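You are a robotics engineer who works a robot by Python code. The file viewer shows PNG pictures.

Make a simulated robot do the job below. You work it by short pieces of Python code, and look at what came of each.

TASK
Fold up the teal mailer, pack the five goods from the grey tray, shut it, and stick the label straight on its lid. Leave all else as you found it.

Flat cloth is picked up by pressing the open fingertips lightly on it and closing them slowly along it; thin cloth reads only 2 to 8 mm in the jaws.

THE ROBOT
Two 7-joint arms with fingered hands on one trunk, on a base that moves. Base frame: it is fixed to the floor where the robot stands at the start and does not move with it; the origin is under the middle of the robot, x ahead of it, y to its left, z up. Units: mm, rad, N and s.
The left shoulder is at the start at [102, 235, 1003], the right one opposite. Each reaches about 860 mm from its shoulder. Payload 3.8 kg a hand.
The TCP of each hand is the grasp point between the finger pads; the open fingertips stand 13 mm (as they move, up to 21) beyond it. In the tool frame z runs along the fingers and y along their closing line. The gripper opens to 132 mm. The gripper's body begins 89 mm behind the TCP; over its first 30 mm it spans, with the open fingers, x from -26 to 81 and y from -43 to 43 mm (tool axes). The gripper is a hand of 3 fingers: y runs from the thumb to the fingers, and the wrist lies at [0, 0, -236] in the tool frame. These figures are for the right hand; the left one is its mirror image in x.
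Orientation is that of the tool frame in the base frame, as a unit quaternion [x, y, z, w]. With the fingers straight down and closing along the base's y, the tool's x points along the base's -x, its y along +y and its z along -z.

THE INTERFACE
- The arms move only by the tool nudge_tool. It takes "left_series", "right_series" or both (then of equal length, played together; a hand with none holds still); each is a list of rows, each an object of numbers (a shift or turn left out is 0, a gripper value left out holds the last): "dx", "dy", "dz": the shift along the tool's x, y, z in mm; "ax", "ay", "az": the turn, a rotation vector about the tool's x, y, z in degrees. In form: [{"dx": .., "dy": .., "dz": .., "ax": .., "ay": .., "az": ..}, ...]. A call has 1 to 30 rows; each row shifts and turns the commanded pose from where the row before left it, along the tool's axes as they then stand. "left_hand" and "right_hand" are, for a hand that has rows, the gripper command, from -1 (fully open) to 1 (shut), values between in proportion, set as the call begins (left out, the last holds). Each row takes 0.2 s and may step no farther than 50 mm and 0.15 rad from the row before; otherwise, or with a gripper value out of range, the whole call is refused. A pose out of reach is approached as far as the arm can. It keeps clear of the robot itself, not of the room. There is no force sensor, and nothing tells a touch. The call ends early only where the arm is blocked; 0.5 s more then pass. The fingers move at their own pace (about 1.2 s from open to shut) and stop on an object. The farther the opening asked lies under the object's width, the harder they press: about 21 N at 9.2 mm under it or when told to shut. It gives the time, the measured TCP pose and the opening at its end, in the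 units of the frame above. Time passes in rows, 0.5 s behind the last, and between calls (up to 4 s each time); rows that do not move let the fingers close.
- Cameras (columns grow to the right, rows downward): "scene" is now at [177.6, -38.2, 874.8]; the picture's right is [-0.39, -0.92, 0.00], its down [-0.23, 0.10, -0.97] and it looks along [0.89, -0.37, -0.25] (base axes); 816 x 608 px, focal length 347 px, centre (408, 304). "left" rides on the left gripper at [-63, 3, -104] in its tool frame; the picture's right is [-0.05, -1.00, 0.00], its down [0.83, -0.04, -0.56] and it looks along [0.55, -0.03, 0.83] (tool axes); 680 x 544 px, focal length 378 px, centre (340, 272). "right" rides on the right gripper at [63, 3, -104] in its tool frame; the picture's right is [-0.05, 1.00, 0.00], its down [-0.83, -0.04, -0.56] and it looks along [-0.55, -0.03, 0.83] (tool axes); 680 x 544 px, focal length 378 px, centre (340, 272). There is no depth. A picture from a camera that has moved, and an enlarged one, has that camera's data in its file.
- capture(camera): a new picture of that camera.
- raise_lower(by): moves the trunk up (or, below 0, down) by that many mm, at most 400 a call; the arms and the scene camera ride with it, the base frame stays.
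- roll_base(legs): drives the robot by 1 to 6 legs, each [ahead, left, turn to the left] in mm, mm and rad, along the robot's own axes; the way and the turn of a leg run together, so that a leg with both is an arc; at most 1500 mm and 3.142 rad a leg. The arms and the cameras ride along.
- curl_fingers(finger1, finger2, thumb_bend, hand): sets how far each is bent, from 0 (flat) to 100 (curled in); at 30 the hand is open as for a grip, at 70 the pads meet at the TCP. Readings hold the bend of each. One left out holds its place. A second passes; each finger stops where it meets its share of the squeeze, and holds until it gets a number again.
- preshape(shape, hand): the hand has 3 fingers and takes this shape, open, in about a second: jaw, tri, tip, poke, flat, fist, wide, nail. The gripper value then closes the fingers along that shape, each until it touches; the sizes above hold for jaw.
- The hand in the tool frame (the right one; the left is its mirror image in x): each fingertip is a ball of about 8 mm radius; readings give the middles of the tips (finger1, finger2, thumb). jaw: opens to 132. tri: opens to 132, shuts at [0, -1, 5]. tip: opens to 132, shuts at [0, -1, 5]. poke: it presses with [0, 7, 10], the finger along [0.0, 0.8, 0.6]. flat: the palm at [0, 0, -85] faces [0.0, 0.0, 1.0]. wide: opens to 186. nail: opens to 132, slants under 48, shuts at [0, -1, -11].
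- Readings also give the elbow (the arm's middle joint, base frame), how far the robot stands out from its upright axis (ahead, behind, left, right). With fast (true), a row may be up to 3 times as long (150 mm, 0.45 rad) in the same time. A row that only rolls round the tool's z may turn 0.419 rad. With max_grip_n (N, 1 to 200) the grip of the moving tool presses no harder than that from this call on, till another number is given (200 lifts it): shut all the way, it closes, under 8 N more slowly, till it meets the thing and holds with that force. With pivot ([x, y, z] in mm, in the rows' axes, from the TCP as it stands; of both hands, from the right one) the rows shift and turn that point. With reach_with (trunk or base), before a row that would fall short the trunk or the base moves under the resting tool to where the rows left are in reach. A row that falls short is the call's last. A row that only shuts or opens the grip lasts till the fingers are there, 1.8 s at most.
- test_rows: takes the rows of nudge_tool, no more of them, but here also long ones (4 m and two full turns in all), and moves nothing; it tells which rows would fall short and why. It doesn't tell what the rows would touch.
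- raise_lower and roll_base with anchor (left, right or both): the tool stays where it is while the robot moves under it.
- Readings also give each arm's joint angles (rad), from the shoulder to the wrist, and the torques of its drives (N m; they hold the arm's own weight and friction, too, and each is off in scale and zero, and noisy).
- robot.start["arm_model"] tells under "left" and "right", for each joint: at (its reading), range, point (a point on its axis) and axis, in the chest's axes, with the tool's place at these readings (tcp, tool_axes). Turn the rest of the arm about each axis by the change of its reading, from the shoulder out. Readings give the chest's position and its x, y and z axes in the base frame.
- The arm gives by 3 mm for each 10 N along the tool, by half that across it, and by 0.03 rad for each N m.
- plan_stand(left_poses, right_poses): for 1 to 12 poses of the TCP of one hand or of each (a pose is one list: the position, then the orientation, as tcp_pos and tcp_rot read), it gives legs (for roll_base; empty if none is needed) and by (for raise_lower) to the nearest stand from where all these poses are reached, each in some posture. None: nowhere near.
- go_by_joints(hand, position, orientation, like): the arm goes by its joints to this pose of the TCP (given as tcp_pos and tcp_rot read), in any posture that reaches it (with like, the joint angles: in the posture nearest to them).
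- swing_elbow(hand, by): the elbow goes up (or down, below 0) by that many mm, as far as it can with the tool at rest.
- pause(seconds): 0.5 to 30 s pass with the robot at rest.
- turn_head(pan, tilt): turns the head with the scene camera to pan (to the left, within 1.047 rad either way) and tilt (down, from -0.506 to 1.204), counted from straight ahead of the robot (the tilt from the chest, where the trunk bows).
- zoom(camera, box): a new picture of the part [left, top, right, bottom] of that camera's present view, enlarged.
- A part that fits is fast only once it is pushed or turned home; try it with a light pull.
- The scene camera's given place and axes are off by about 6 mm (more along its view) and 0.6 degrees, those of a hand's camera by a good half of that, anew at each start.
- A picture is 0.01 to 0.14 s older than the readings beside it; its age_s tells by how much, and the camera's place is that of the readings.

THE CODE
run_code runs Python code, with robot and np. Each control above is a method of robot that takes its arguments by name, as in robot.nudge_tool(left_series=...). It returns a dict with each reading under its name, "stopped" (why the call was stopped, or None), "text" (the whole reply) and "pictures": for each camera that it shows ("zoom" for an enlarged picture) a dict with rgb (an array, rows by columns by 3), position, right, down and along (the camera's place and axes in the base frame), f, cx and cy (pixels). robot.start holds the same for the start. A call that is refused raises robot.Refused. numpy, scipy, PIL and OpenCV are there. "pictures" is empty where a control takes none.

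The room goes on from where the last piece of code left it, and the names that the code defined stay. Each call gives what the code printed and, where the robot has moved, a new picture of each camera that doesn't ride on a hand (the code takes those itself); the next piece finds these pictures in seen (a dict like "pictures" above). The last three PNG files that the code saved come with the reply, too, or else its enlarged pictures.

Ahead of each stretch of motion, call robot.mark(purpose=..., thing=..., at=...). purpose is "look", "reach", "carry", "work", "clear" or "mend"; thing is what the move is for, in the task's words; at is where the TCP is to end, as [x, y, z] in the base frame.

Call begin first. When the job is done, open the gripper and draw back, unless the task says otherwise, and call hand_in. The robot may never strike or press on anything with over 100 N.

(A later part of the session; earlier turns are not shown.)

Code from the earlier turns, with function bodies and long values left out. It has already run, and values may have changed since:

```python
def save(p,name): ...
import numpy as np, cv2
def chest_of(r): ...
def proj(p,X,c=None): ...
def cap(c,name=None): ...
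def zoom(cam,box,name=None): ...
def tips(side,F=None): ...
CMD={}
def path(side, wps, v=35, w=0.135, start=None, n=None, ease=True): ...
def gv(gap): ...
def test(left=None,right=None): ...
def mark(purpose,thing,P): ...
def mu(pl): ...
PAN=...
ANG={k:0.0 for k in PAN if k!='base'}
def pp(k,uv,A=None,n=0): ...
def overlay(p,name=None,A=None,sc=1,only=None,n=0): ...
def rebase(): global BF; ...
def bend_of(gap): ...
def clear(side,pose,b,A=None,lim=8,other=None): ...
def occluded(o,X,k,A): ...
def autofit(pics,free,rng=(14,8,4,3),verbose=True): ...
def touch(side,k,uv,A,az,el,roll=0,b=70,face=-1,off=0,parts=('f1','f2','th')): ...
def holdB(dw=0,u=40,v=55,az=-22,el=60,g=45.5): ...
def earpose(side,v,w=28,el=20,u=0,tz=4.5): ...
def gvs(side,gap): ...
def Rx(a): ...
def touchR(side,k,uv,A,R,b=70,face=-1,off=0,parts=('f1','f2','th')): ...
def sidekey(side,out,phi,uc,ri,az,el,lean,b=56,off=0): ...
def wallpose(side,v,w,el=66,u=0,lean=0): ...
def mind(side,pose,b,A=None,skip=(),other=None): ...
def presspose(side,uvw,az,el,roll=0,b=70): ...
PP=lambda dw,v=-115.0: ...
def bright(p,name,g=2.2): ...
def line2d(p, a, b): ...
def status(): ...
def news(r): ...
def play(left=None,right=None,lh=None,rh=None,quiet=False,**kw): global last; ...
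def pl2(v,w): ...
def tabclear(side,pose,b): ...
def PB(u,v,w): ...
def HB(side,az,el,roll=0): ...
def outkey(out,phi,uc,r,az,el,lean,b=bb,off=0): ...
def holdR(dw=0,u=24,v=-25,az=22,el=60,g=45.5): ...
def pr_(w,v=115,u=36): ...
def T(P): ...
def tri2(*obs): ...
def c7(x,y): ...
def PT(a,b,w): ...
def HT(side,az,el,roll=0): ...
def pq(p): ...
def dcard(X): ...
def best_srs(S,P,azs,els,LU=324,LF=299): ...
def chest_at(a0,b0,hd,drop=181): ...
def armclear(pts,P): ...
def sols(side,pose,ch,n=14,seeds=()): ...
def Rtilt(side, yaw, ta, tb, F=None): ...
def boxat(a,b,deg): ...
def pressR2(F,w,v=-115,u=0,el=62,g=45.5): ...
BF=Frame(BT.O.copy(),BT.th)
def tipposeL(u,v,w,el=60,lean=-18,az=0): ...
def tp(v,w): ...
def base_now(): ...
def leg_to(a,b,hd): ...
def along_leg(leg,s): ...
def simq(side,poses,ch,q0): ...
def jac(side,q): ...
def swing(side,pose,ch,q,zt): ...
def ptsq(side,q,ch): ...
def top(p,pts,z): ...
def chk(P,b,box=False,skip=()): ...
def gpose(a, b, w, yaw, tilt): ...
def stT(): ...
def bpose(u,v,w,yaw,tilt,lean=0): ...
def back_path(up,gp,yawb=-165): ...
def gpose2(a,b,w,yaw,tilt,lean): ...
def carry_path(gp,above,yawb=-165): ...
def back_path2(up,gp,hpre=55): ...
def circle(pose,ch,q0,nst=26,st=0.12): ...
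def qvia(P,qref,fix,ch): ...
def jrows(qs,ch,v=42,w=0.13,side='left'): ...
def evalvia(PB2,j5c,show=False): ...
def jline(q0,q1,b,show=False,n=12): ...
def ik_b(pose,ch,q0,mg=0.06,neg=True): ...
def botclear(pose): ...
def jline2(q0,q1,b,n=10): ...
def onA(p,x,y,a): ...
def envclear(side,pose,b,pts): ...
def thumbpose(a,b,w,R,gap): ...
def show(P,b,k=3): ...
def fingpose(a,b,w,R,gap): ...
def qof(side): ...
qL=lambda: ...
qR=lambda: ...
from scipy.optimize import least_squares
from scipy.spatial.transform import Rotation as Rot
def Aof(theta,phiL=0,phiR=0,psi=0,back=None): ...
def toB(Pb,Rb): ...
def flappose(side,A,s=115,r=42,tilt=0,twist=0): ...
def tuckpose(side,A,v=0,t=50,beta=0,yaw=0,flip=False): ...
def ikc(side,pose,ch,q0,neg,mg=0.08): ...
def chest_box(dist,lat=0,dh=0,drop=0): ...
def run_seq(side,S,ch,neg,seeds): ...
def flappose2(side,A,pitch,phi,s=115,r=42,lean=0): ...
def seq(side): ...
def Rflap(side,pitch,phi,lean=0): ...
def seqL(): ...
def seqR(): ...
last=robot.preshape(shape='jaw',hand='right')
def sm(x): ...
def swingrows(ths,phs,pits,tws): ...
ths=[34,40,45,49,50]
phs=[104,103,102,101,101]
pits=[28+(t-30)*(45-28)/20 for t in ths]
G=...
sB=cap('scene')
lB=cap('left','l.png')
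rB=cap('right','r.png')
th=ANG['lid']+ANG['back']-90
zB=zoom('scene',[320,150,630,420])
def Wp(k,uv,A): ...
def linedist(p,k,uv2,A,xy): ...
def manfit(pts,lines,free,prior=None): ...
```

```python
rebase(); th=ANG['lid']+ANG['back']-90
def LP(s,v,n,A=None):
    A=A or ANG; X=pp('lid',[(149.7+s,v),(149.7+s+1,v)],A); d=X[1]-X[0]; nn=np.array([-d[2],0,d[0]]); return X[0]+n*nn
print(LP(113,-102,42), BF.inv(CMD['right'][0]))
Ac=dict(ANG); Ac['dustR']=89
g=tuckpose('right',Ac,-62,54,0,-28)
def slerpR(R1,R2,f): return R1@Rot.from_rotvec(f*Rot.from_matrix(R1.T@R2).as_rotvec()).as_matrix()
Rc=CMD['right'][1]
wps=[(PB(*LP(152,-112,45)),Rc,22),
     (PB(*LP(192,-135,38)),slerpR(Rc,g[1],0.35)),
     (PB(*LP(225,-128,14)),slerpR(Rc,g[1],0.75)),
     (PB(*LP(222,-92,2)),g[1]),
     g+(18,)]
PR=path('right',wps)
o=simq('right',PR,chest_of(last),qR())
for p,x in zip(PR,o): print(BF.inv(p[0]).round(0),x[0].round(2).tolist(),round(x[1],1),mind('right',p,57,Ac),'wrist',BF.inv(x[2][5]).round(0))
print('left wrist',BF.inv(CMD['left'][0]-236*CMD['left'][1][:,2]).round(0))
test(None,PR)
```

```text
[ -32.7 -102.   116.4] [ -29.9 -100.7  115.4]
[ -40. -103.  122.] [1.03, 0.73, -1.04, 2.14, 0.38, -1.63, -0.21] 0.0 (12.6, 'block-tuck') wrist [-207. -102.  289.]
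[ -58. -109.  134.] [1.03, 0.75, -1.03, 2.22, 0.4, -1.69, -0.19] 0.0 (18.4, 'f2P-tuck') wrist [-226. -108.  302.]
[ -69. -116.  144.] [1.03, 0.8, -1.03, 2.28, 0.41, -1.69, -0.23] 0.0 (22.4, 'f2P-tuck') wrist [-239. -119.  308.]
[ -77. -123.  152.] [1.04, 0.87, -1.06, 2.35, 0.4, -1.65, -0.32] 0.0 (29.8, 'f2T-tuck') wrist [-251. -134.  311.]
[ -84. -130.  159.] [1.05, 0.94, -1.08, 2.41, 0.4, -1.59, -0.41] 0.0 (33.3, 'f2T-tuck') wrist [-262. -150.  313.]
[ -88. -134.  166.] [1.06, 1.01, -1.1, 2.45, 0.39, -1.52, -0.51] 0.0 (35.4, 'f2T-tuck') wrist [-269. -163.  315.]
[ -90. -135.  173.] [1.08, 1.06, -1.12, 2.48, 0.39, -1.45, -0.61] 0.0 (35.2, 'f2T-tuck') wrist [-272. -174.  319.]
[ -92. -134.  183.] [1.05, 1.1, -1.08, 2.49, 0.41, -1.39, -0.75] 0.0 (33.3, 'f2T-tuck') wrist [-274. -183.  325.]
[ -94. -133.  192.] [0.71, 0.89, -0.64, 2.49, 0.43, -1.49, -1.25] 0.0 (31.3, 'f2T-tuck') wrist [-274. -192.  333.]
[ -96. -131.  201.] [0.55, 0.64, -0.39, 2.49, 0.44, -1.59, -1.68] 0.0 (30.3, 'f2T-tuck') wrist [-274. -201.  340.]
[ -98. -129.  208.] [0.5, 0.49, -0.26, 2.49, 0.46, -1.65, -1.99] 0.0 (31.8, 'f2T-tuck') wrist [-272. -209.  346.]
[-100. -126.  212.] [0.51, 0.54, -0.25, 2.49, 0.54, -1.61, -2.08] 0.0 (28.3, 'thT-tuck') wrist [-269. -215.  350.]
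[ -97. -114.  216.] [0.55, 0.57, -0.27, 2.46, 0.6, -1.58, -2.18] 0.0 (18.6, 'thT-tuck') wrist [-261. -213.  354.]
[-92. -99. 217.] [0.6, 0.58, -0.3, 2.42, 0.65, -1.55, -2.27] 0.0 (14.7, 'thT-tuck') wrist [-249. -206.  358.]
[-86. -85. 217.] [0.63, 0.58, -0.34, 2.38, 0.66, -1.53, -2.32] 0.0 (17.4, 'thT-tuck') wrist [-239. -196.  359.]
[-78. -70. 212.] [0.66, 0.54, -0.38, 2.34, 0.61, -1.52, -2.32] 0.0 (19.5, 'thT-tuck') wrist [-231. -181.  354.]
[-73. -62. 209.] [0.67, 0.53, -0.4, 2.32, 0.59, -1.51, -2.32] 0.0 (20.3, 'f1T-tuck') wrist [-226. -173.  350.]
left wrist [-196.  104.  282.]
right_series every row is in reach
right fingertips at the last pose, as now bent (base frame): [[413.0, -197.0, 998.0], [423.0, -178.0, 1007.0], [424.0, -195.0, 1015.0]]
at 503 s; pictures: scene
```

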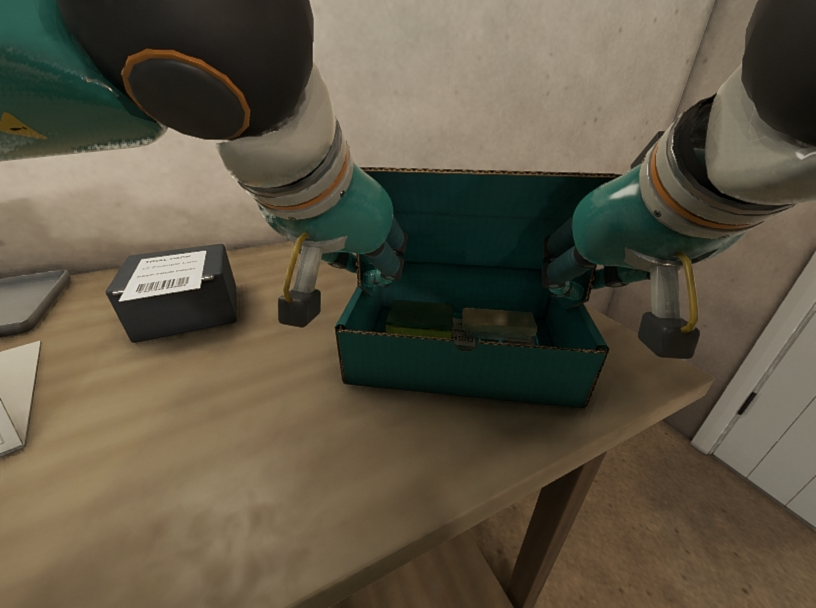

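```python
g=tuckpose('right',Ac,-66,53,18,-28)
wps=[(PB(*LP(146,-112,46)),Rc,22),
     (PB(*LP(172,-150,40)),slerpR(Rc,g[1],0.30)),
     (PB(*LP(200,-152,16)),slerpR(Rc,g[1],0.72)),
     (PB(*LP(210,-112,1)),g[1]),
     g+(20,)]
PR=path('right',wps)
o=simq('right',PR,chest_of(last),qR())
for p,x in zip(PR,o): print(BF.inv(p[0]).round(0),x[0].round(2).tolist(),round(x[1],1),mind('right',p,56,Ac),'wrist',BF.inv(x[2][5]).round(0))
def tuckP(A,v,t,beta,yaw):   # pivot about the fingertip centres
    P,R=tuckpose('right',A,v,t,beta,yaw); return (P-5*R[:,2],R)
def Aof2(theta,psi): 
    A=dict(Ac); A['lid']=90+theta-A['back']; A['tuck']=psi; A['dustL']=89; return A
FT=[tuckP(Aof2(49,ps),-64,48.5,18+ (35-18)*max(ps,0)/86,-28) for ps in np.linspace(-2,86,13)[1:]]
o2=simq('right',FT,chest_of(last),o[-1][0])
for p,x,ps in zip(FT,o2,np.linspace(-2,86,13)[1:]): print(round(ps),BF.inv(p[0]).round(0),x[0].round(2).tolist(),round(x[1],1),mind('right',p,69,Aof2(49,ps),skip=('tuck',)),'wrist',BF.inv(x[2][5]).round(0),T(x[2][5]).round(0),'elbow',T(x[2][3]).round(0))
```

```text
[ -40. -103.  122.] [1.03, 0.73, -1.04, 2.14, 0.38, -1.63, -0.21] 0.0 (12.4, 'block-tuck') wrist [-208. -102.  289.]
[ -57. -110.  133.] [1.03, 0.75, -1.03, 2.21, 0.4, -1.69, -0.2] 0.0 (19.1, 'f2P-tuck') wrist [-225. -109.  300.]
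[ -66. -121.  140.] [1.02, 0.83, -1.03, 2.28, 0.42, -1.64, -0.26] 0.0 (20.5, 'f2T-dustR') wrist [-234. -128.  306.]
[ -71. -134.  146.] [1.01, 0.93, -1.03, 2.34, 0.46, -1.54, -0.37] 0.0 (22.6, 'f2T-dustR') wrist [-240. -154.  310.]
[ -75. -146.  151.] [1.01, 1.03, -1.02, 2.37, 0.5, -1.43, -0.48] 0.0 (29.7, 'f2T-dustR') wrist [-243. -178.  315.]
[ -76. -150.  158.] [1.02, 1.11, -1.03, 2.39, 0.55, -1.32, -0.6] 0.0 (35.9, 'f2T-tuck') wrist [-242. -194.  320.]
[ -78. -151.  165.] [1.04, 1.17, -1.03, 2.39, 0.61, -1.23, -0.73] 0.0 (36.1, 'f2T-tuck') wrist [-239. -207.  328.]
[ -79. -152.  173.] [1.07, 1.23, -1.04, 2.39, 0.68, -1.13, -0.87] 0.0 (35.9, 'f2T-tuck') wrist [-235. -219.  337.]
[ -80. -153.  180.] [1.1, 1.28, -1.05, 2.38, 0.76, -1.05, -1.03] 0.0 (35.5, 'f2T-tuck') wrist [-230. -229.  346.]
[ -81. -152.  188.] [1.14, 1.32, -1.06, 2.36, 0.86, -0.97, -1.19] 0.0 (36.0, 'f2T-tuck') wrist [-223. -238.  356.]
[ -82. -152.  194.] [1.18, 1.35, -1.08, 2.34, 0.96, -0.9, -1.38] 0.0 (37.3, 'f2T-tuck') wrist [-216. -246.  365.]
[ -82. -144.  201.] [1.23, 1.35, -1.1, 2.31, 1.07, -0.88, -1.56] 0.0 (34.2, 'f2T-tuck') wrist [-206. -245.  375.]
[ -81. -129.  208.] [1.29, 1.32, -1.12, 2.27, 1.17, -0.88, -1.73] 0.0 (25.4, 'thT-tuck') wrist [-195. -236.  385.]
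[ -80. -114.  211.] [1.33, 1.27, -1.13, 2.23, 1.25, -0.9, -1.89] 0.0 (16.7, 'thT-tuck') wrist [-183. -224.  392.]
[-77. -97. 211.] [1.35, 1.22, -1.14, 2.21, 1.23, -0.92, -1.87] 0.0 (17.3, 'thT-tuck') wrist [-179. -208.  393.]
[-74. -77. 209.] [1.37, 1.15, -1.15, 2.19, 1.2, -0.95, -1.82] 0.0 (18.8, 'thT-tuck') wrist [-176. -188.  391.]
[-72. -66. 208.] [1.38, 1.11, -1.15, 2.17, 1.18, -0.97, -1.8] 0.0 (19.1, 'thT-tuck') wrist [-174. -177.  390.]
5 [-74. -66. 205.] [1.33, 1.12, -1.15, 2.25, 0.98, -0.97, -1.72] 0.0 (37.3, 'thT-lid') wrist [-195. -177.  375.] [-99. 182. 375.] elbow [-325.  -14.  383.]
13 [-78. -66. 199.] [1.26, 1.11, -1.15, 2.31, 0.78, -0.99, -1.66] 0.0 (37.2, 'thT-lid') wrist [-215. -177.  356.] [-116.  193.  356.] elbow [-331.  -15.  367.]
20 [-81. -66. 193.] [1.19, 1.1, -1.15, 2.36, 0.58, -1.01, -1.61] 0.0 (36.8, 'thT-lid') wrist [-234. -177.  335.] [-131.  203.  335.] elbow [-337.  -14.  347.]
27 [-83. -66. 187.] [1.11, 1.08, -1.16, 2.4, 0.38, -1.04, -1.59] 0.0 (36.4, 'thT-lid') wrist [-250. -177.  313.] [-144.  212.  313.] elbow [-343.  -11.  325.]
35 [-84. -66. 180.] [1.03, 1.05, -1.17, 2.41, 0.17, -1.05, -1.58] 0.0 (36.0, 'thT-lid') wrist [-263. -177.  288.] [-155.  219.  288.] elbow [-350.   -7.  303.]
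42 [-85. -66. 174.] [0.95, 1.02, -1.19, 2.41, -0.03, -1.05, -1.57] 0.0 (35.6, 'thT-lid') wrist [-274. -177.  263.] [-164.  225.  263.] elbow [-359.   -1.  280.]
49 [-85. -66. 167.] [0.87, 1.0, -1.21, 2.38, -0.23, -1.03, -1.57] 0.0 (35.2, 'thT-lid') wrist [-282. -177.  236.] [-171.  230.  236.] elbow [-368.    6.  258.]
57 [-83. -66. 161.] [0.79, 0.97, -1.22, 2.34, -0.43, -0.99, -1.55] 0.0 (34.8, 'thT-lid') wrist [-286. -177.  209.] [-175.  232.  209.] elbow [-378.   14.  238.]
64 [-82. -66. 154.] [0.73, 0.94, -1.23, 2.28, -0.63, -0.95, -1.51] 0.0 (34.5, 'thT-lid') wrist [-288. -177.  182.] [-176.  233.  182.] elbow [-386.   23.  220.]
71 [-79. -66. 148.] [0.68, 0.9, -1.23, 2.21, -0.83, -0.92, -1.45] 0.0 (34.2, 'thT-lid') wrist [-287. -177.  155.] [-176.  233.  155.] elbow [-392.   33.  205.]
79 [-75. -66. 143.] [0.64, 0.87, -1.24, 2.13, -1.03, -0.89, -1.37] 0.0 (24.4, 'f1P-front') wrist [-283. -177.  128.] [-172.  231.  128.] elbow [-395.   41.  192.]
86 [-71. -66. 138.] [0.63, 0.84, -1.26, 2.03, -1.22, -0.9, -1.26] 0.0 (13.3, 'f1P-front') wrist [-277. -177.  101.] [-167.  227.  101.] elbow [-392.   48.  183.]
at 503 s; pictures: none, as the robot has not moved
```

```python
mark('reach','mailer tuck flap',g[0])
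r=play(right=[CMD['right']]*2+PR,rh=gv(45))
sB=cap('scene'); lB=cap('left','l.png'); rB=cap('right','r.png')
```

```text
left tcp [-30.4 103.5 115.9] meas-cmd [-1.6  0.2  0.5] [-0.3 -0.1  0.1] gap 1.9 q [1.06, 0.8, -1.09, 2.13, -2.73, 1.55, 2.89] tq [11.8, 4.4, 4.7, 1.9, -0.3, -0.5, 0.1]
   tips [[-35.7, 97.6, 103.8], [-18.8, 98.4, 121.2], [-27.1, 113.4, 113.8]]
right tcp [-73.7 -65.8 209.4] meas-cmd [-1.8  0.2  1.4] [-0.1  0.1 -0.1] gap 44.3 q [1.41, 1.12, -1.18, 2.18, 1.18, -0.96, -1.78] tq [12.4, 4.2, 6.2, 0.2, -0.4, 0.5, 0.0]
   tips [[-95.0, -73.5, 186.0], [-100.8, -52.8, 195.6], [-43.9, -64.4, 221.8]]
at 508 s; pictures: scene, l.png, r.png
```

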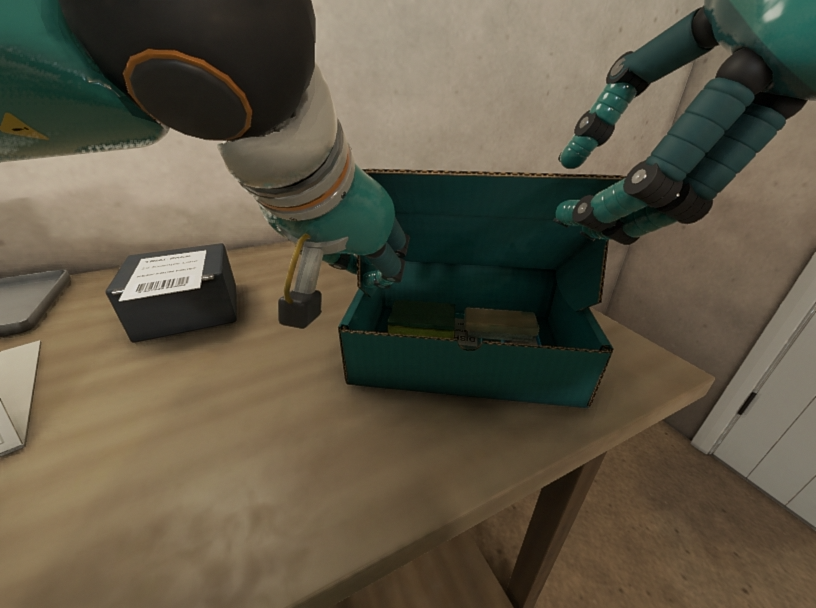

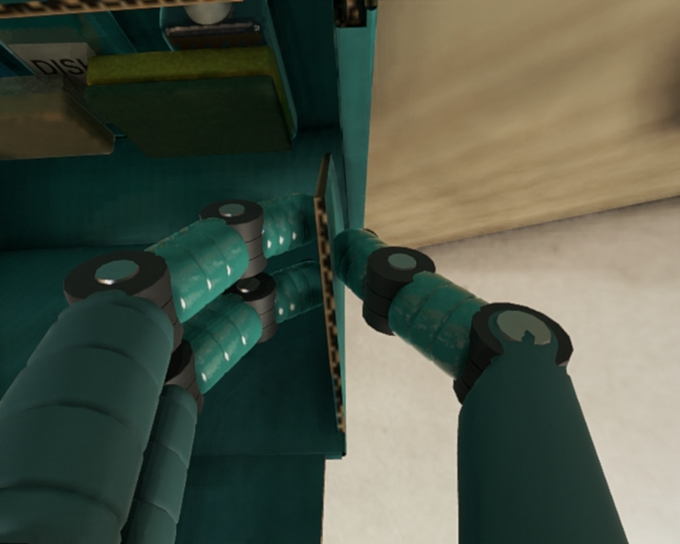

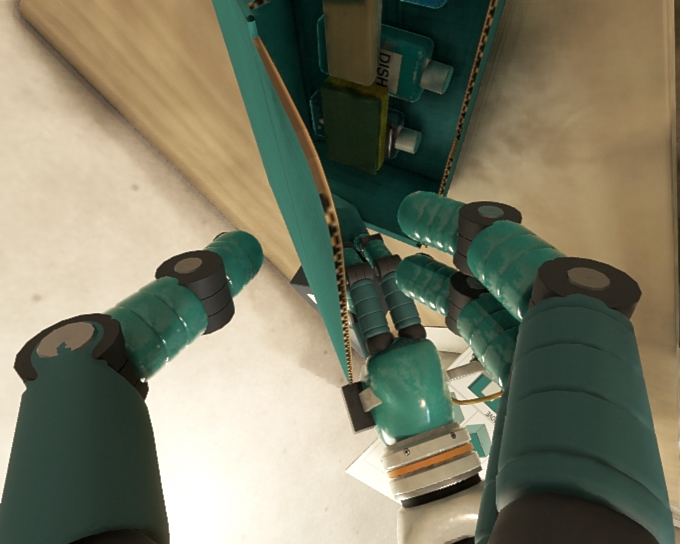

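```python
r=play(right=[CMD['right']],rh=1.0,max_grip_n=8)
sB=cap('scene'); lB=cap('left'); rB=cap('right','r.png')
ANG['dustR']=89; ANG['dv']=-4
res=autofit([sB,lB,rB],['du','dv','dth'],rng=(5,4,3,3))
zB=zoom('scene',[320,150,630,420]); overlay(zB,'o1.png',only=['lid','tuck','dustL','dustR','front','spL','spR','back'])
overlay(rB,'o3.png',sc=1.5,only=['lid','tuck','dustL','dustR','front','spL','spR','back'])
```

```text
left tcp [-30.2 103.4 115.8] meas-cmd [-1.5  0.1  0.4] [-0.3 -0.1  0.1] gap 1.7 q [1.06, 0.8, -1.09, 2.13, -2.73, 1.55, 2.89] tq [12.1, 3.9, 4.9, 2.6, -0.4, -0.4, 0.1]
   tips [[-35.6, 97.5, 103.7], [-18.6, 98.3, 121.1], [-26.9, 113.3, 113.7]]
right tcp [-73.4 -65.9 209.6] meas-cmd [-1.5  0.1  1.6] [-0.1 -0.1 -0.2] gap 1.3 q [1.41, 1.12, -1.18, 2.18, 1.18, -0.96, -1.78] tq [12.1, 3.9, 6.3, 0.4, -0.2, 0.6, -0.0]
   tips [[-74.3, -73.0, 197.1], [-82.9, -52.8, 206.0], [-64.2, -63.4, 211.3]]
du=0.9(0.2) dv=-3.6(0.2) dth=0.8(0.1) n 101 med 0.59
at 510 s; pictures: scene, r.png, o1.png, o3.png
```

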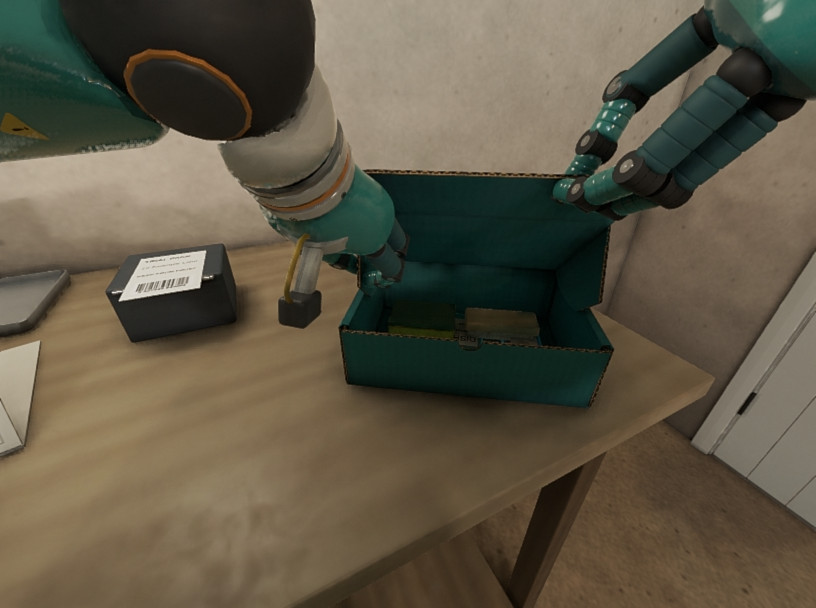

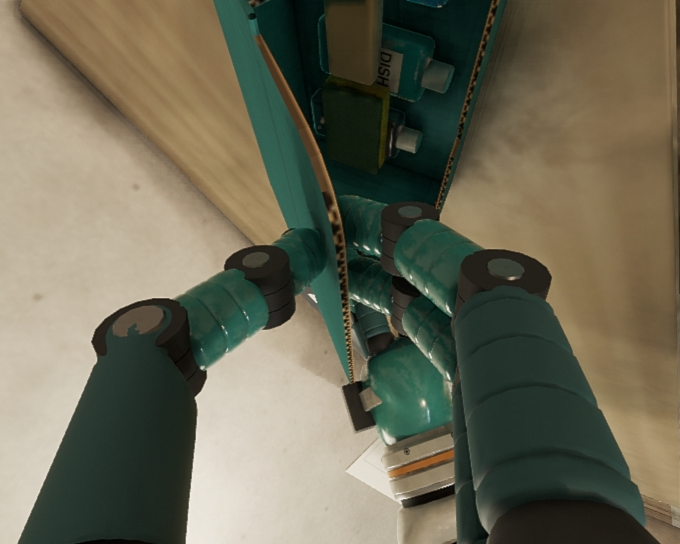

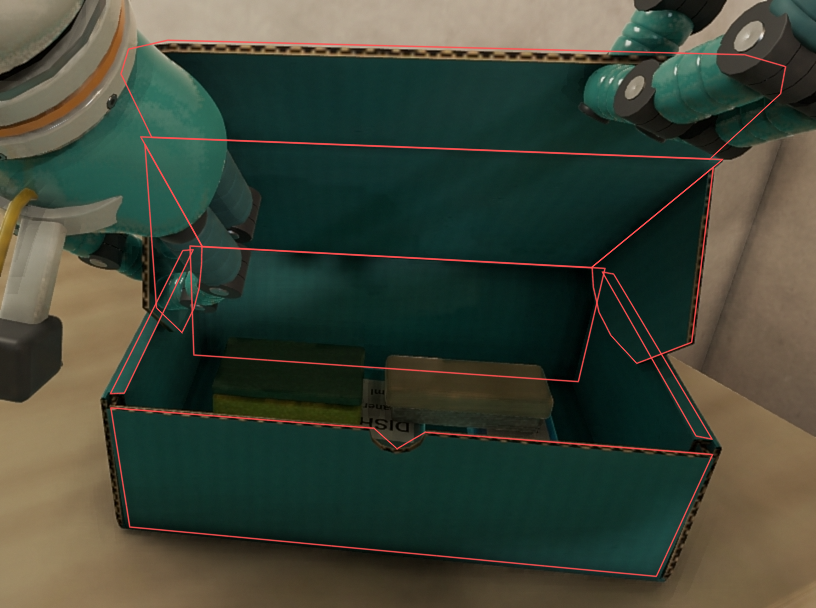

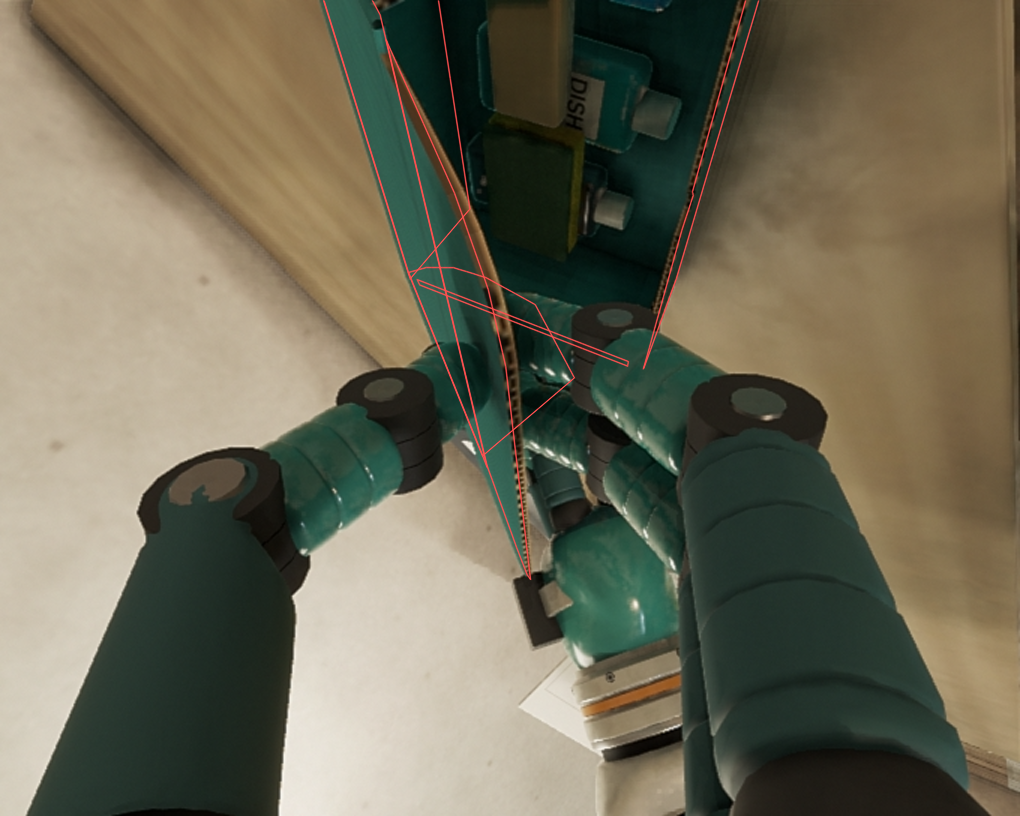

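```python
rebase(); Ac=dict(ANG); Ac['dustL']=Ac['dustR']=89
print({k:round(float(v),1) for k,v in ANG.items() if k in('back','lid','tuck','front')})
def vgrip(theta,psi,v=35,t=38,sep=70,A=None,off=0):
    A=A or Aof2(theta,psi)
    X=pp('tuck',[(299.3+t,v),(299.3+t+1,v)],A); e=X[1]-X[0]; no=np.array([e[2],0,-e[0]])
    Cf=X[0]+(9.4+off)*no
    ss=np.linspace(20,149,400); Cs=np.array([LP(s,v,-9.4-off,A) for s in ss[[0,-1]]]); Cs=Cs[0]+np.outer((ss-20)/129,Cs[1]-Cs[0])
    i=np.argmin(abs(np.linalg.norm(Cs-Cf,axis=1)-sep)); Ct=Cs[i]
    d=Ct-Cf; pit=np.degrees(np.arctan2(d[2],d[0])); R=Rflap('left',pit,0)
    return toB((Cf+Ct)/2-5*R[:,2],R),ss[i],pit,Cf,Ct
for a in ((49,86),(52,101),(60,101),(70,98)): 
    x=vgrip(*a); print(a,BF.inv(x[0][0]).round(0),round(x[1]),round(x[2]),x[3].round(0),x[4].round(0))
hov=toB(BF.inv(vgrip(49,86)[0][0])+np.array([0,0,45.]),Rflap('left',4,0))
Rc=CMD['left'][1]
wl=[(PB(*LP(146,116,46)),Rc,22),(PB(*LP(168,160,42)),slerpR(Rc,hov[1],0.22)),(PB(-55,172,205),slerpR(Rc,hov[1],0.6)),(PB(-35,110,225),slerpR(Rc,hov[1],0.9)),hov]
PL=[CMD['left']]*2+path('left',wl)
# fold path from the present grip
C0=BF.inv(CMD['right'][0]+5*CMD['right'][1][:,2]); X=pp('tuck',[(299.3,C0[1]),(300.3,C0[1])],Ac); t0=(C0-X[0])@(X[1]-X[0]); print('t',t0,C0,len(PL))
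th=ANG['lid']+ANG['back']-90
pss=[-2+88*(0.7*f+0.3*sm(f)) for f in np.linspace(0,1,14)[1:]]
FT=[tuckP(Aof2(th,ps),C0[1],t0,18+17*max(ps,0)/86,-28) for ps in pss]
nw=len(PL)-len(FT); PR=[CMD['right']]*nw+FT; psi=[-2]*nw+pss
o=simq('left',PL,chest_of(last),qL())
for p,x,ps,pr in zip(PL,o,psi,PR): print(BF.inv(p[0]).round(0),x[0].round(2).tolist(),round(x[1],1),round(ps),mind('left',p,54,Aof2(th,ps)),BF.inv(pr[0]).round(0))
test(PL,PR)
```

```text
{'front': 85.0, 'back': 86.9, 'lid': 52.3, 'tuck': -2.0}
(49, 86) [-31.  35. 158.] 110 1 [-66.  35. 152.] [  4.  35. 153.]
(52, 101) [-29.  35. 146.] 101 6 [-63.  35. 137.] [  6.  35. 144.]
(60, 101) [-38.  35. 130.] 101 14 [-70.  35. 116.] [ -3.  35. 133.]
(70, 98) [-47.  35. 109.] 103 24 [-77.  35.  90.] [-13.  35. 119.]
t 50.0289081987743 [-71.4 -59.1 204.2] 18
[-28. 107. 115.] [1.06, 0.8, -1.09, 2.12, -2.73, 1.55, 2.89] 0.0 -2 (1.2, 'block-tuck') [-74. -61. 208.]
[-28. 107. 115.] [1.06, 0.8, -1.09, 2.12, -2.73, 1.55, 2.89] 0.0 -2 (1.2, 'block-tuck') [-74. -61. 208.]
[-39. 108. 122.] [1.06, 0.8, -1.09, 2.17, -2.73, 1.59, 2.9] 0.0 -2 (12.7, 'block-tuck') [-74. -61. 208.]
[-56. 113. 132.] [1.06, 0.83, -1.07, 2.24, -2.71, 1.64, 2.92] 0.0 -2 (21.6, 'f2P-tuck') [-74. -61. 208.]
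[-68. 127. 140.] [1.06, 0.91, -1.05, 2.3, -2.63, 1.6, 2.85] 0.0 -2 (21.2, 'f2T-dustL') [-74. -61. 208.]
[-74. 147. 146.] [1.06, 1.02, -1.02, 2.33, -2.5, 1.51, 2.71] 0.0 3 (25.6, 'f2P-tuck') [-75. -61. 206.]
[-74. 160. 153.] [1.09, 1.1, -1.0, 2.32, -2.37, 1.43, 2.55] 0.0 9 (23.3, 'f2P-tuck') [-78. -61. 202.]
[-70. 165. 163.] [1.13, 1.14, -0.98, 2.28, -2.23, 1.38, 2.38] 0.0 16 (19.9, 'f2M-tuck') [-81. -61. 196.]
[-65. 169. 176.] [1.18, 1.16, -0.97, 2.22, -2.09, 1.37, 2.19] 0.0 23 (20.0, 'f2D-tuck') [-84. -61. 190.]
[-60. 172. 189.] [1.23, 1.17, -0.96, 2.16, -1.96, 1.38, 2.01] 0.0 30 (24.9, 'f2D-tuck') [-86. -61. 184.]
[-56. 173. 200.] [1.28, 1.16, -0.95, 2.09, -1.85, 1.41, 1.84] 0.0 38 (32.0, 'f2T-tuck') [-87. -61. 176.]
[-54. 170. 208.] [1.33, 1.13, -0.96, 2.02, -1.77, 1.46, 1.68] 0.0 46 (39.3, 'f2T-tuck') [-87. -61. 169.]
[-49. 157. 216.] [1.39, 1.07, -0.98, 1.93, -1.71, 1.52, 1.55] 0.0 54 (42.0, 'f2T-tuck') [-86. -61. 162.]
[-42. 137. 222.] [1.45, 0.98, -1.0, 1.82, -1.67, 1.59, 1.43] 0.0 61 (43.7, 'f2T-tuck') [-84. -61. 155.]
[-36. 114. 225.] [1.51, 0.88, -1.04, 1.7, -1.64, 1.64, 1.31] 0.0 68 (46.3, 'f2T-tuck') [-82. -61. 149.]
[-32.  88. 222.] [1.55, 0.78, -1.06, 1.61, -1.64, 1.67, 1.25] 0.0 75 (43.4, 'f2T-tuck') [-79. -61. 144.]
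[-31.  54. 210.] [1.58, 0.67, -1.1, 1.51, -1.65, 1.68, 1.21] 0.0 81 (35.1, 'f2T-tuck') [-76. -61. 139.]
[-31.  35. 203.] [1.6, 0.61, -1.12, 1.46, -1.66, 1.68, 1.18] 0.0 86 (30.6, 'f1T-tuck') [-73. -61. 136.]
left_series every row is in reach
left fingertips at the last pose, as now bent (base frame): [[519.0, -146.0, 998.0], [503.0, -165.0, 999.0], [521.0, -167.0, 1000.0]]
right_series every row is in reach
right fingertips at the last pose, as now bent (base frame): [[417.0, -208.0, 932.0], [425.0, -186.0, 927.0], [418.0, -194.0, 946.0]]
at 510 s; pictures: scene
```

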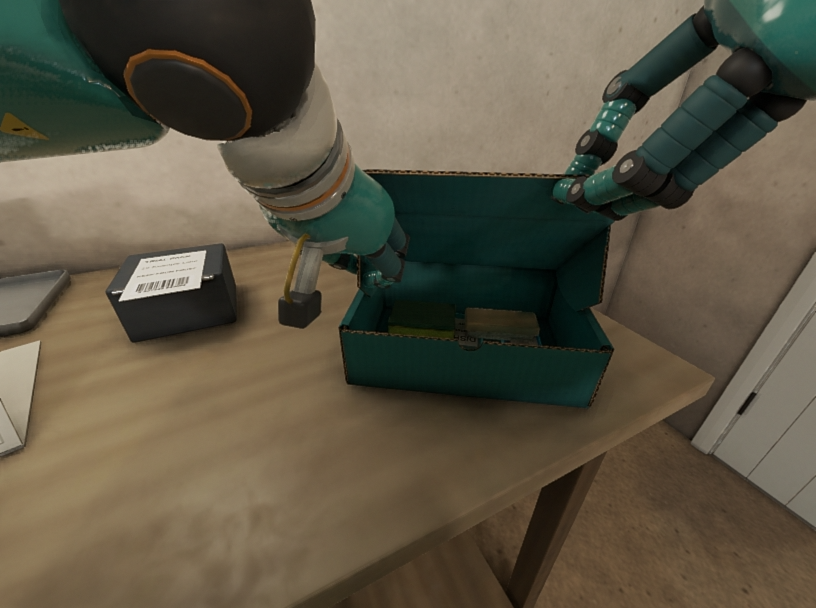

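```python
mark('work','mailer tuck flap',PR[-1][0])
r=play(left=PL,right=PR,lh=gv(54))
sB=cap('scene'); lB=cap('left','l.png'); rB=cap('right','r.png')
```

```text
left tcp [-33.1  35.2 202.2] meas-cmd [-2.   0.2 -0.7] [-0.   0.1  0.1] gap 53.2 q [1.62, 0.62, -1.16, 1.47, -1.63, 1.65, 1.19] tq [15.9, 5.6, 5.9, 0.1, -0.0, -0.1, 0.2]
   tips [[-67.5, 47.1, 194.9], [-68.0, 22.4, 194.6], [3.0, 34.9, 200.7]]
right tcp [-72.3 -60.6 137.9] meas-cmd [0.2 0.9 2.2] [0.  0.3 0. ] gap 1.0 q [0.61, 0.84, -1.24, 2.02, -1.24, -0.87, -1.25] tq [8.9, 4.2, 3.8, 4.7, -0.6, 0.0, -0.2]
   tips [[-61.0, -69.3, 130.2], [-74.4, -48.3, 132.0], [-69.4, -57.9, 148.4]]
at 515 s; pictures: scene, l.png, r.png
```

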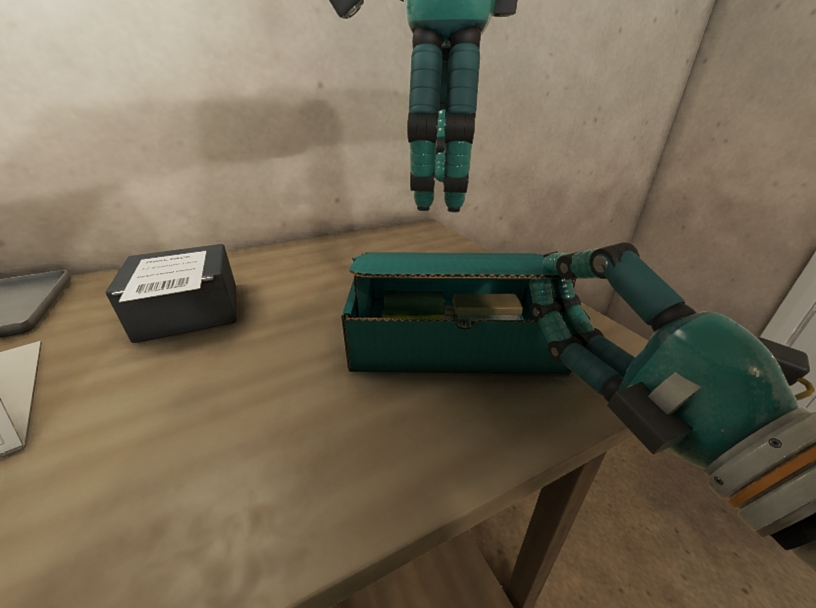

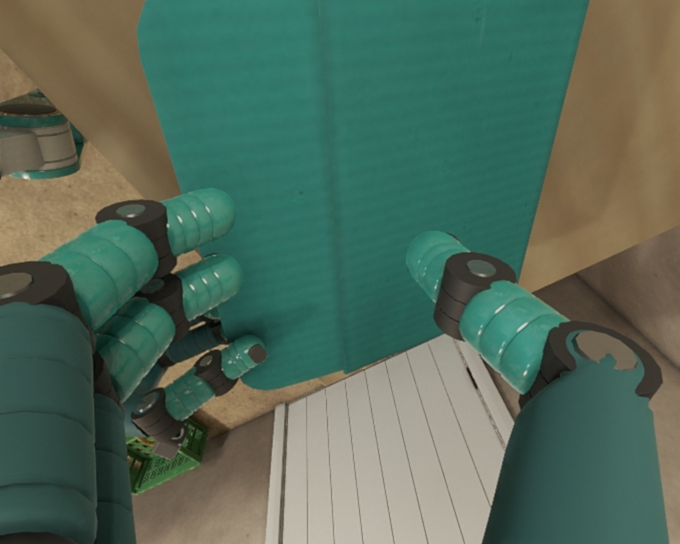

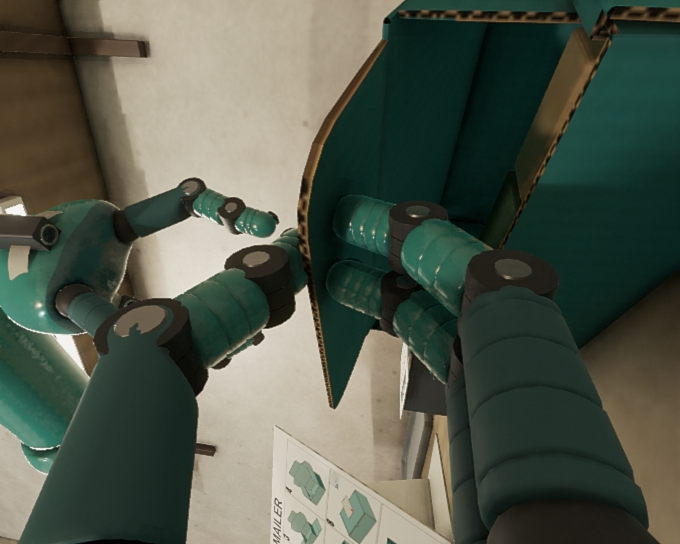

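```python
zB=zoom('scene',[320,200,630,420],'z.png')
ANG.update(Aof2(62,35)); ANG.update(du=35,dv=0,dth=6)
overlay(zB,'o1.png',only=['lid','tuck','dustL','dustR','front','spL','spR','back','base'])
save(bright(rB),'r.png') if False else None
```

```text
at 515 s; pictures: z.png, o1.png
```

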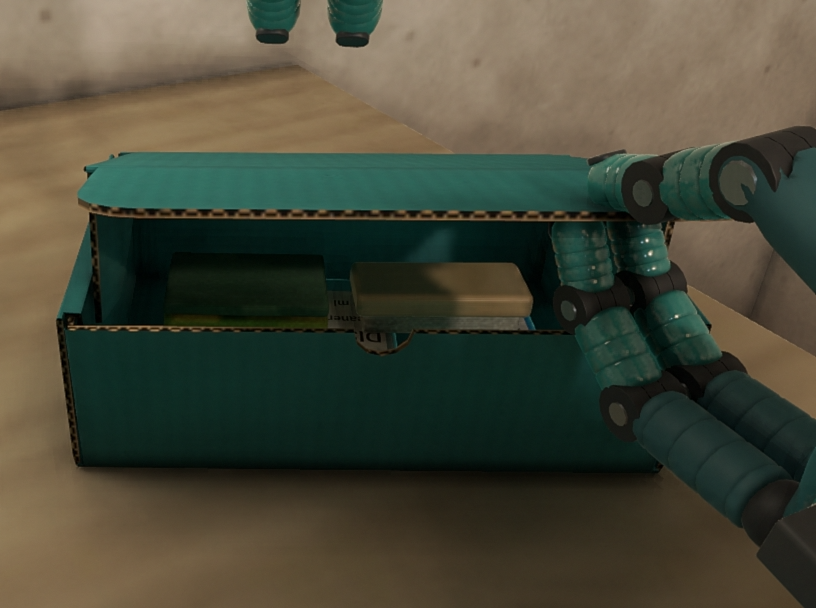

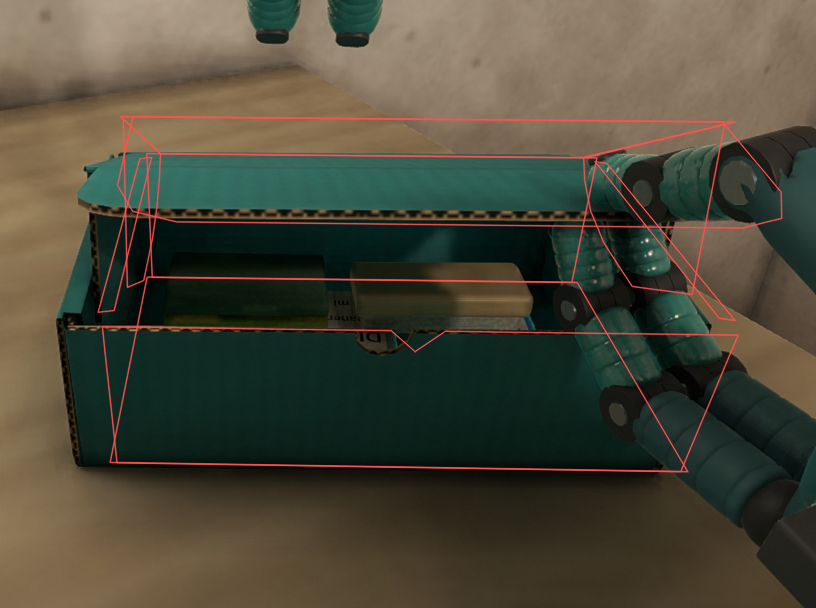

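```python
ANG.update(Aof2(70,10)); ANG.update(du=35,dv=12,dth=7)
manfit([(zB,'front',(-76.5,117.3),(82,465)),(zB,'front',(-149.5,117.3),(70,329)),(zB,'front',(-149.5,0),(385,330)),(zB,'base',(-76.5,-120.2),(660,471)),
        (zB,'lid',(299.3,110),(86,170)),(lB,'lid',(299.3,-110),(345,374)),(rB,'lid',(299.3,-110),(388,18))],
       [(zB,'tuck',[(366.5,80),(366.5,-80)],(150,213)),(zB,'tuck',[(366.5,80),(366.5,-80)],(550,216)),(lB,'lid',[(149.7,100),(149.7,-100)],(589,0)),(lB,'lid',[(149.7,100),(149.7,-100)],(527,250)),
        (lB,'tuck',[(366.5,80),(366.5,-80)],(142,60)),(lB,'tuck',[(366.5,80),(366.5,-80)],(178,185)),(lB,'lid',[(299.3,100),(299.3,-100)],(320,10)),(rB,'tuck',[(366.5,80),(366.5,-80)],(331,404)),(rB,'front',[(-149.5,100),(-149.5,-100)],(600,50)),(rB,'front',[(-149.5,100),(-149.5,-100)],(505,243))],
       ['du','dv','dth','back','lid','tuck','front'])
only=['lid','tuck','dustL','dustR','front','spL','spR','back','base']
overlay(zB,'o1.png',only=only); overlay(lB,'o2.png',sc=1.5,only=only); overlay(rB,'o3.png',sc=1.5,only=only)
print([T(X).round(0).tolist() for X in Wp('base',PAN['base'][3],ANG)])
```

```text
{'du': 32.2, 'dv': 13.2, 'dth': 6.4, 'back': 83.9, 'lid': 75.6, 'tuck': 7.5, 'front': 86.2} theta 69.4 [1.5, 0.3, -0.9, -0.8, -0.6, 0.0, -1.2, 0.5, 0.1, -0.4, 0.1, -1.9, -0.5, -0.9, 0.2, 0.1, 0.2, -1.1, -0.8, 1.4, -0.9, -0.2, -1.8, 2.6, -0.1, 0.1, -0.0, -0.2, 0.1, -0.1, 0.1]
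[[73.0, 138.0, 1.0], [210.0, 69.0, 1.0], [317.0, 284.0, 1.0], [180.0, 353.0, 1.0]]
at 515 s; pictures: o1.png, o2.png, o3.png
```

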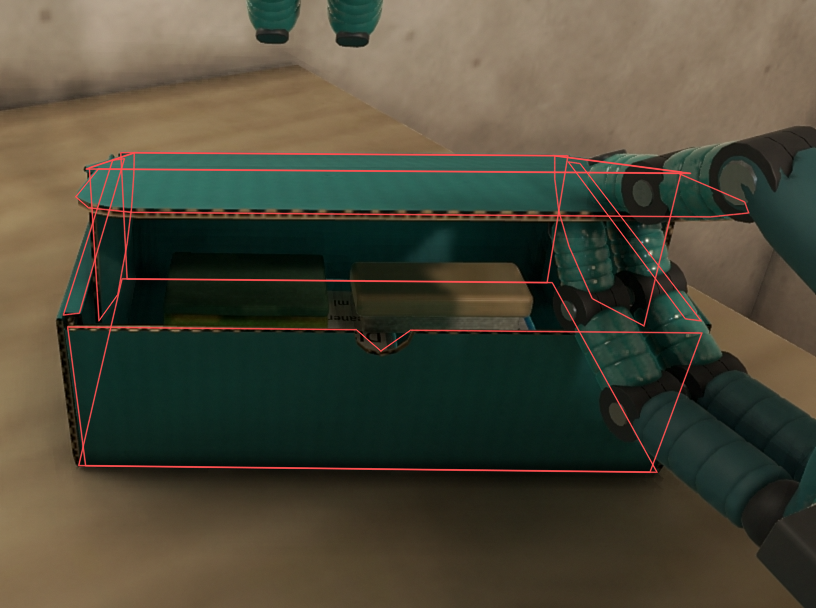

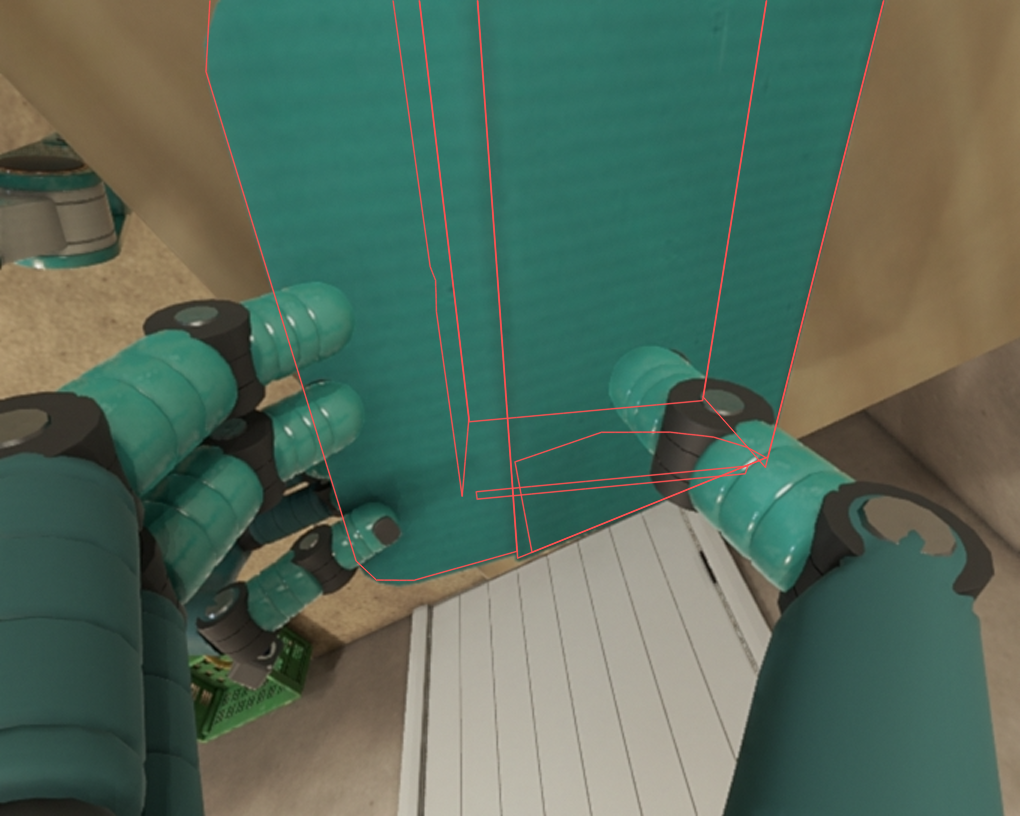

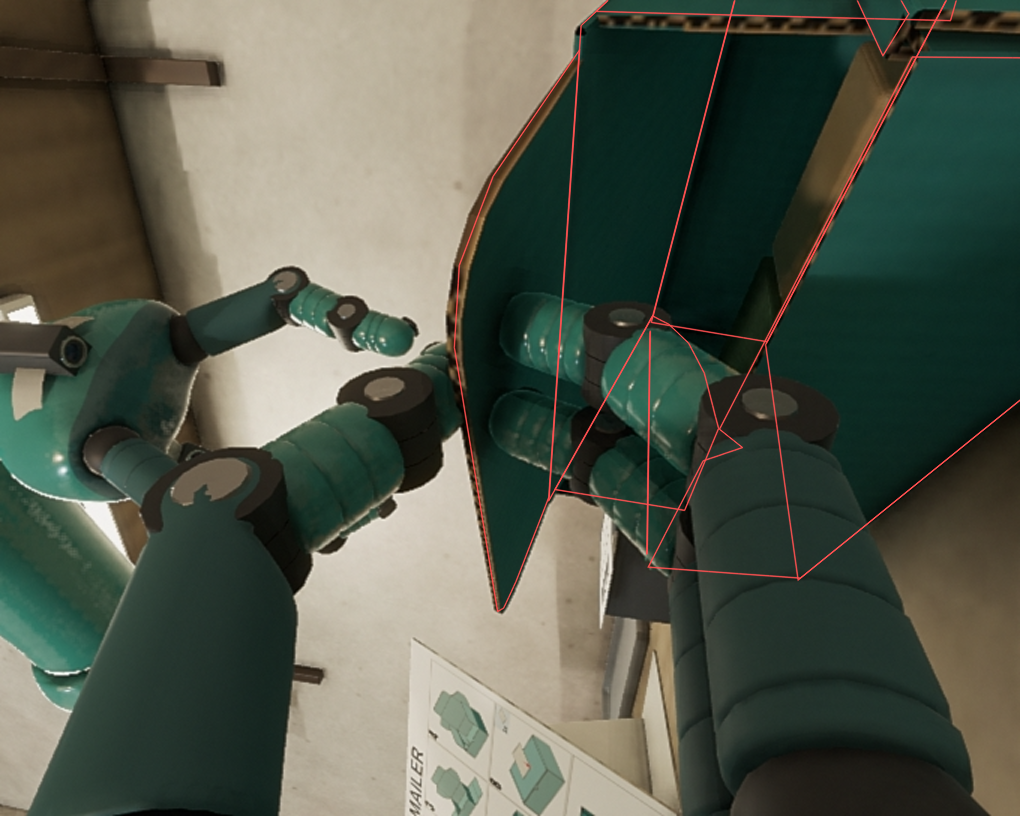

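```python
rebase(); Ac=dict(ANG); Ac['dustL']=Ac['dustR']=89; th=ANG['lid']+ANG['back']-90
C0=BF.inv(CMD['right'][0]+5*CMD['right'][1][:,2]); Cm=np.array(tips('right',BF)); Cm=(Cm[0]+Cm[1])/4+Cm[2]/2
X=pp('tuck',[(299.3,Cm[1]),(300.3,Cm[1])],Ac); print('pinch',C0.round(1),Cm.round(1),'t',(Cm-X[0])@(X[1]-X[0]), 'hand z',(BF.R.T@CMD['right'][1]).T.round(2))
print('hinge',LP(0,0,0))
def backstop(u,v=-20,w=62,pit=12): return toB(np.array([u,v,w]),Rflap('left',pit,-96))
for u in (96,98,100,102,104,106): print(u,clear('left',backstop(u),43,Ac,lim=8), mind('left',backstop(u),43,Aof2(47,86),skip=('back',)))
print(bend_of(92))
bs=backstop(104)
wl=[toB(np.array([60,10,175.]),Rflap('left',10,-50)),toB(np.array([120,-18,125.]),Rflap('left',12,-94)),backstop(120,w=72),bs+(10,)]
PL=path('left',wl); o=simq('left',PL,chest_of(last),qL())
for p,x in zip(PL,o): print(BF.inv(p[0]).round(0),x[0].round(2).tolist(),round(x[1],1),mind('left',p,43,Ac))
```

```text
pinch [-107.8  -60.7  136.5] [-108.1  -59.9  139.7] t 53.93471278556859 hand z [[ 0.4 -0.9  0.1]
 [ 0.2 -0.  -1. ]
 [ 0.9  0.4  0.2]]
hinge [84.3  0.  74.2]
96 f2D-back- -8, f2D-lid- -7 (-7.4, 'f2D-lid')
98 f2D-back- -6, f2D-lid- -5 (-5.5, 'f2D-lid')
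100 f2D-back- -4, f2D-lid- -3 (-3.5, 'f2D-lid')
102 f2D-back- -2, f2D-lid- -1 (-1.5, 'f2D-lid')
104 f2D-back- 0, f2M-lid- 1 (0.5, 'f2M-lid')
106 f2D-back- 2, f2M-lid- 3 (2.2, 'f2M-lid')
42.121212121212125
[-48.  28. 201.] [1.63, 0.6, -1.17, 1.4, -1.64, 1.64, 1.08] 0.0 (44.5, 'f2T-tuck')
[-23.  25. 198.] [1.64, 0.56, -1.19, 1.28, -1.66, 1.62, 0.87] 0.0 (45.6, 'f2T-tuck')
[  0.  22. 193.] [1.65, 0.52, -1.21, 1.17, -1.68, 1.59, 0.67] 0.0 (46.0, 'f2T-tuck')
[ 21.  19. 188.] [1.67, 0.48, -1.22, 1.05, -1.7, 1.56, 0.47] 0.0 (47.2, 'f2T-lid')
[ 40.  16. 183.] [1.67, 0.43, -1.23, 0.94, -1.71, 1.53, 0.27] 0.0 (49.3, 'f2T-lid')
[ 56.  11. 177.] [1.68, 0.38, -1.25, 0.83, -1.72, 1.49, 0.08] 0.0 (50.4, 'f2T-lid')
[ 70.   6. 171.] [1.69, 0.31, -1.25, 0.68, -1.72, 1.46, -0.13] 0.0 (51.6, 'f2T-lid')
[ 84.   0. 165.] [1.72, 0.2, -1.25, 0.43, -1.71, 1.43, -0.39] 0.0 (53.5, 'f2T-lid')
[ 97.  -6. 158.] [1.75, 0.09, -1.34, 0.19, -1.61, 1.37, -0.64] 5.6 (54.9, 'f2T-lid')
[108. -11. 150.] [1.75, 0.08, -1.41, 0.19, -1.55, 1.31, -0.77] 13.0 (54.4, 'f2T-lid')
[116. -16. 139.] [1.73, 0.08, -1.48, 0.19, -1.5, 1.26, -0.9] 18.4 (50.9, 'f2T-lid')
[120. -18. 126.] [1.71, 0.07, -1.51, 0.19, -1.48, 1.22, -1.03] 21.0 (44.2, 'f2T-lid')
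[120. -19.  89.] [1.66, 0.05, -1.55, 0.19, -1.47, 1.15, -1.05] 24.2 (22.2, 'f2T-back')
[119. -20.  68.] [1.63, 0.04, -1.56, 0.19, -1.47, 1.12, -1.05] 25.5 (15.8, 'f2D-back')
[110. -20.  63.] [1.62, 0.03, -1.58, 0.19, -1.46, 1.13, -1.05] 21.1 (6.3, 'f2D-back')
[104. -20.  62.] [1.63, 0.03, -1.58, 0.19, -1.45, 1.14, -1.04] 17.5 (0.1, 'f2D-back')
at 515 s; pictures: none, as the robot has not moved
```

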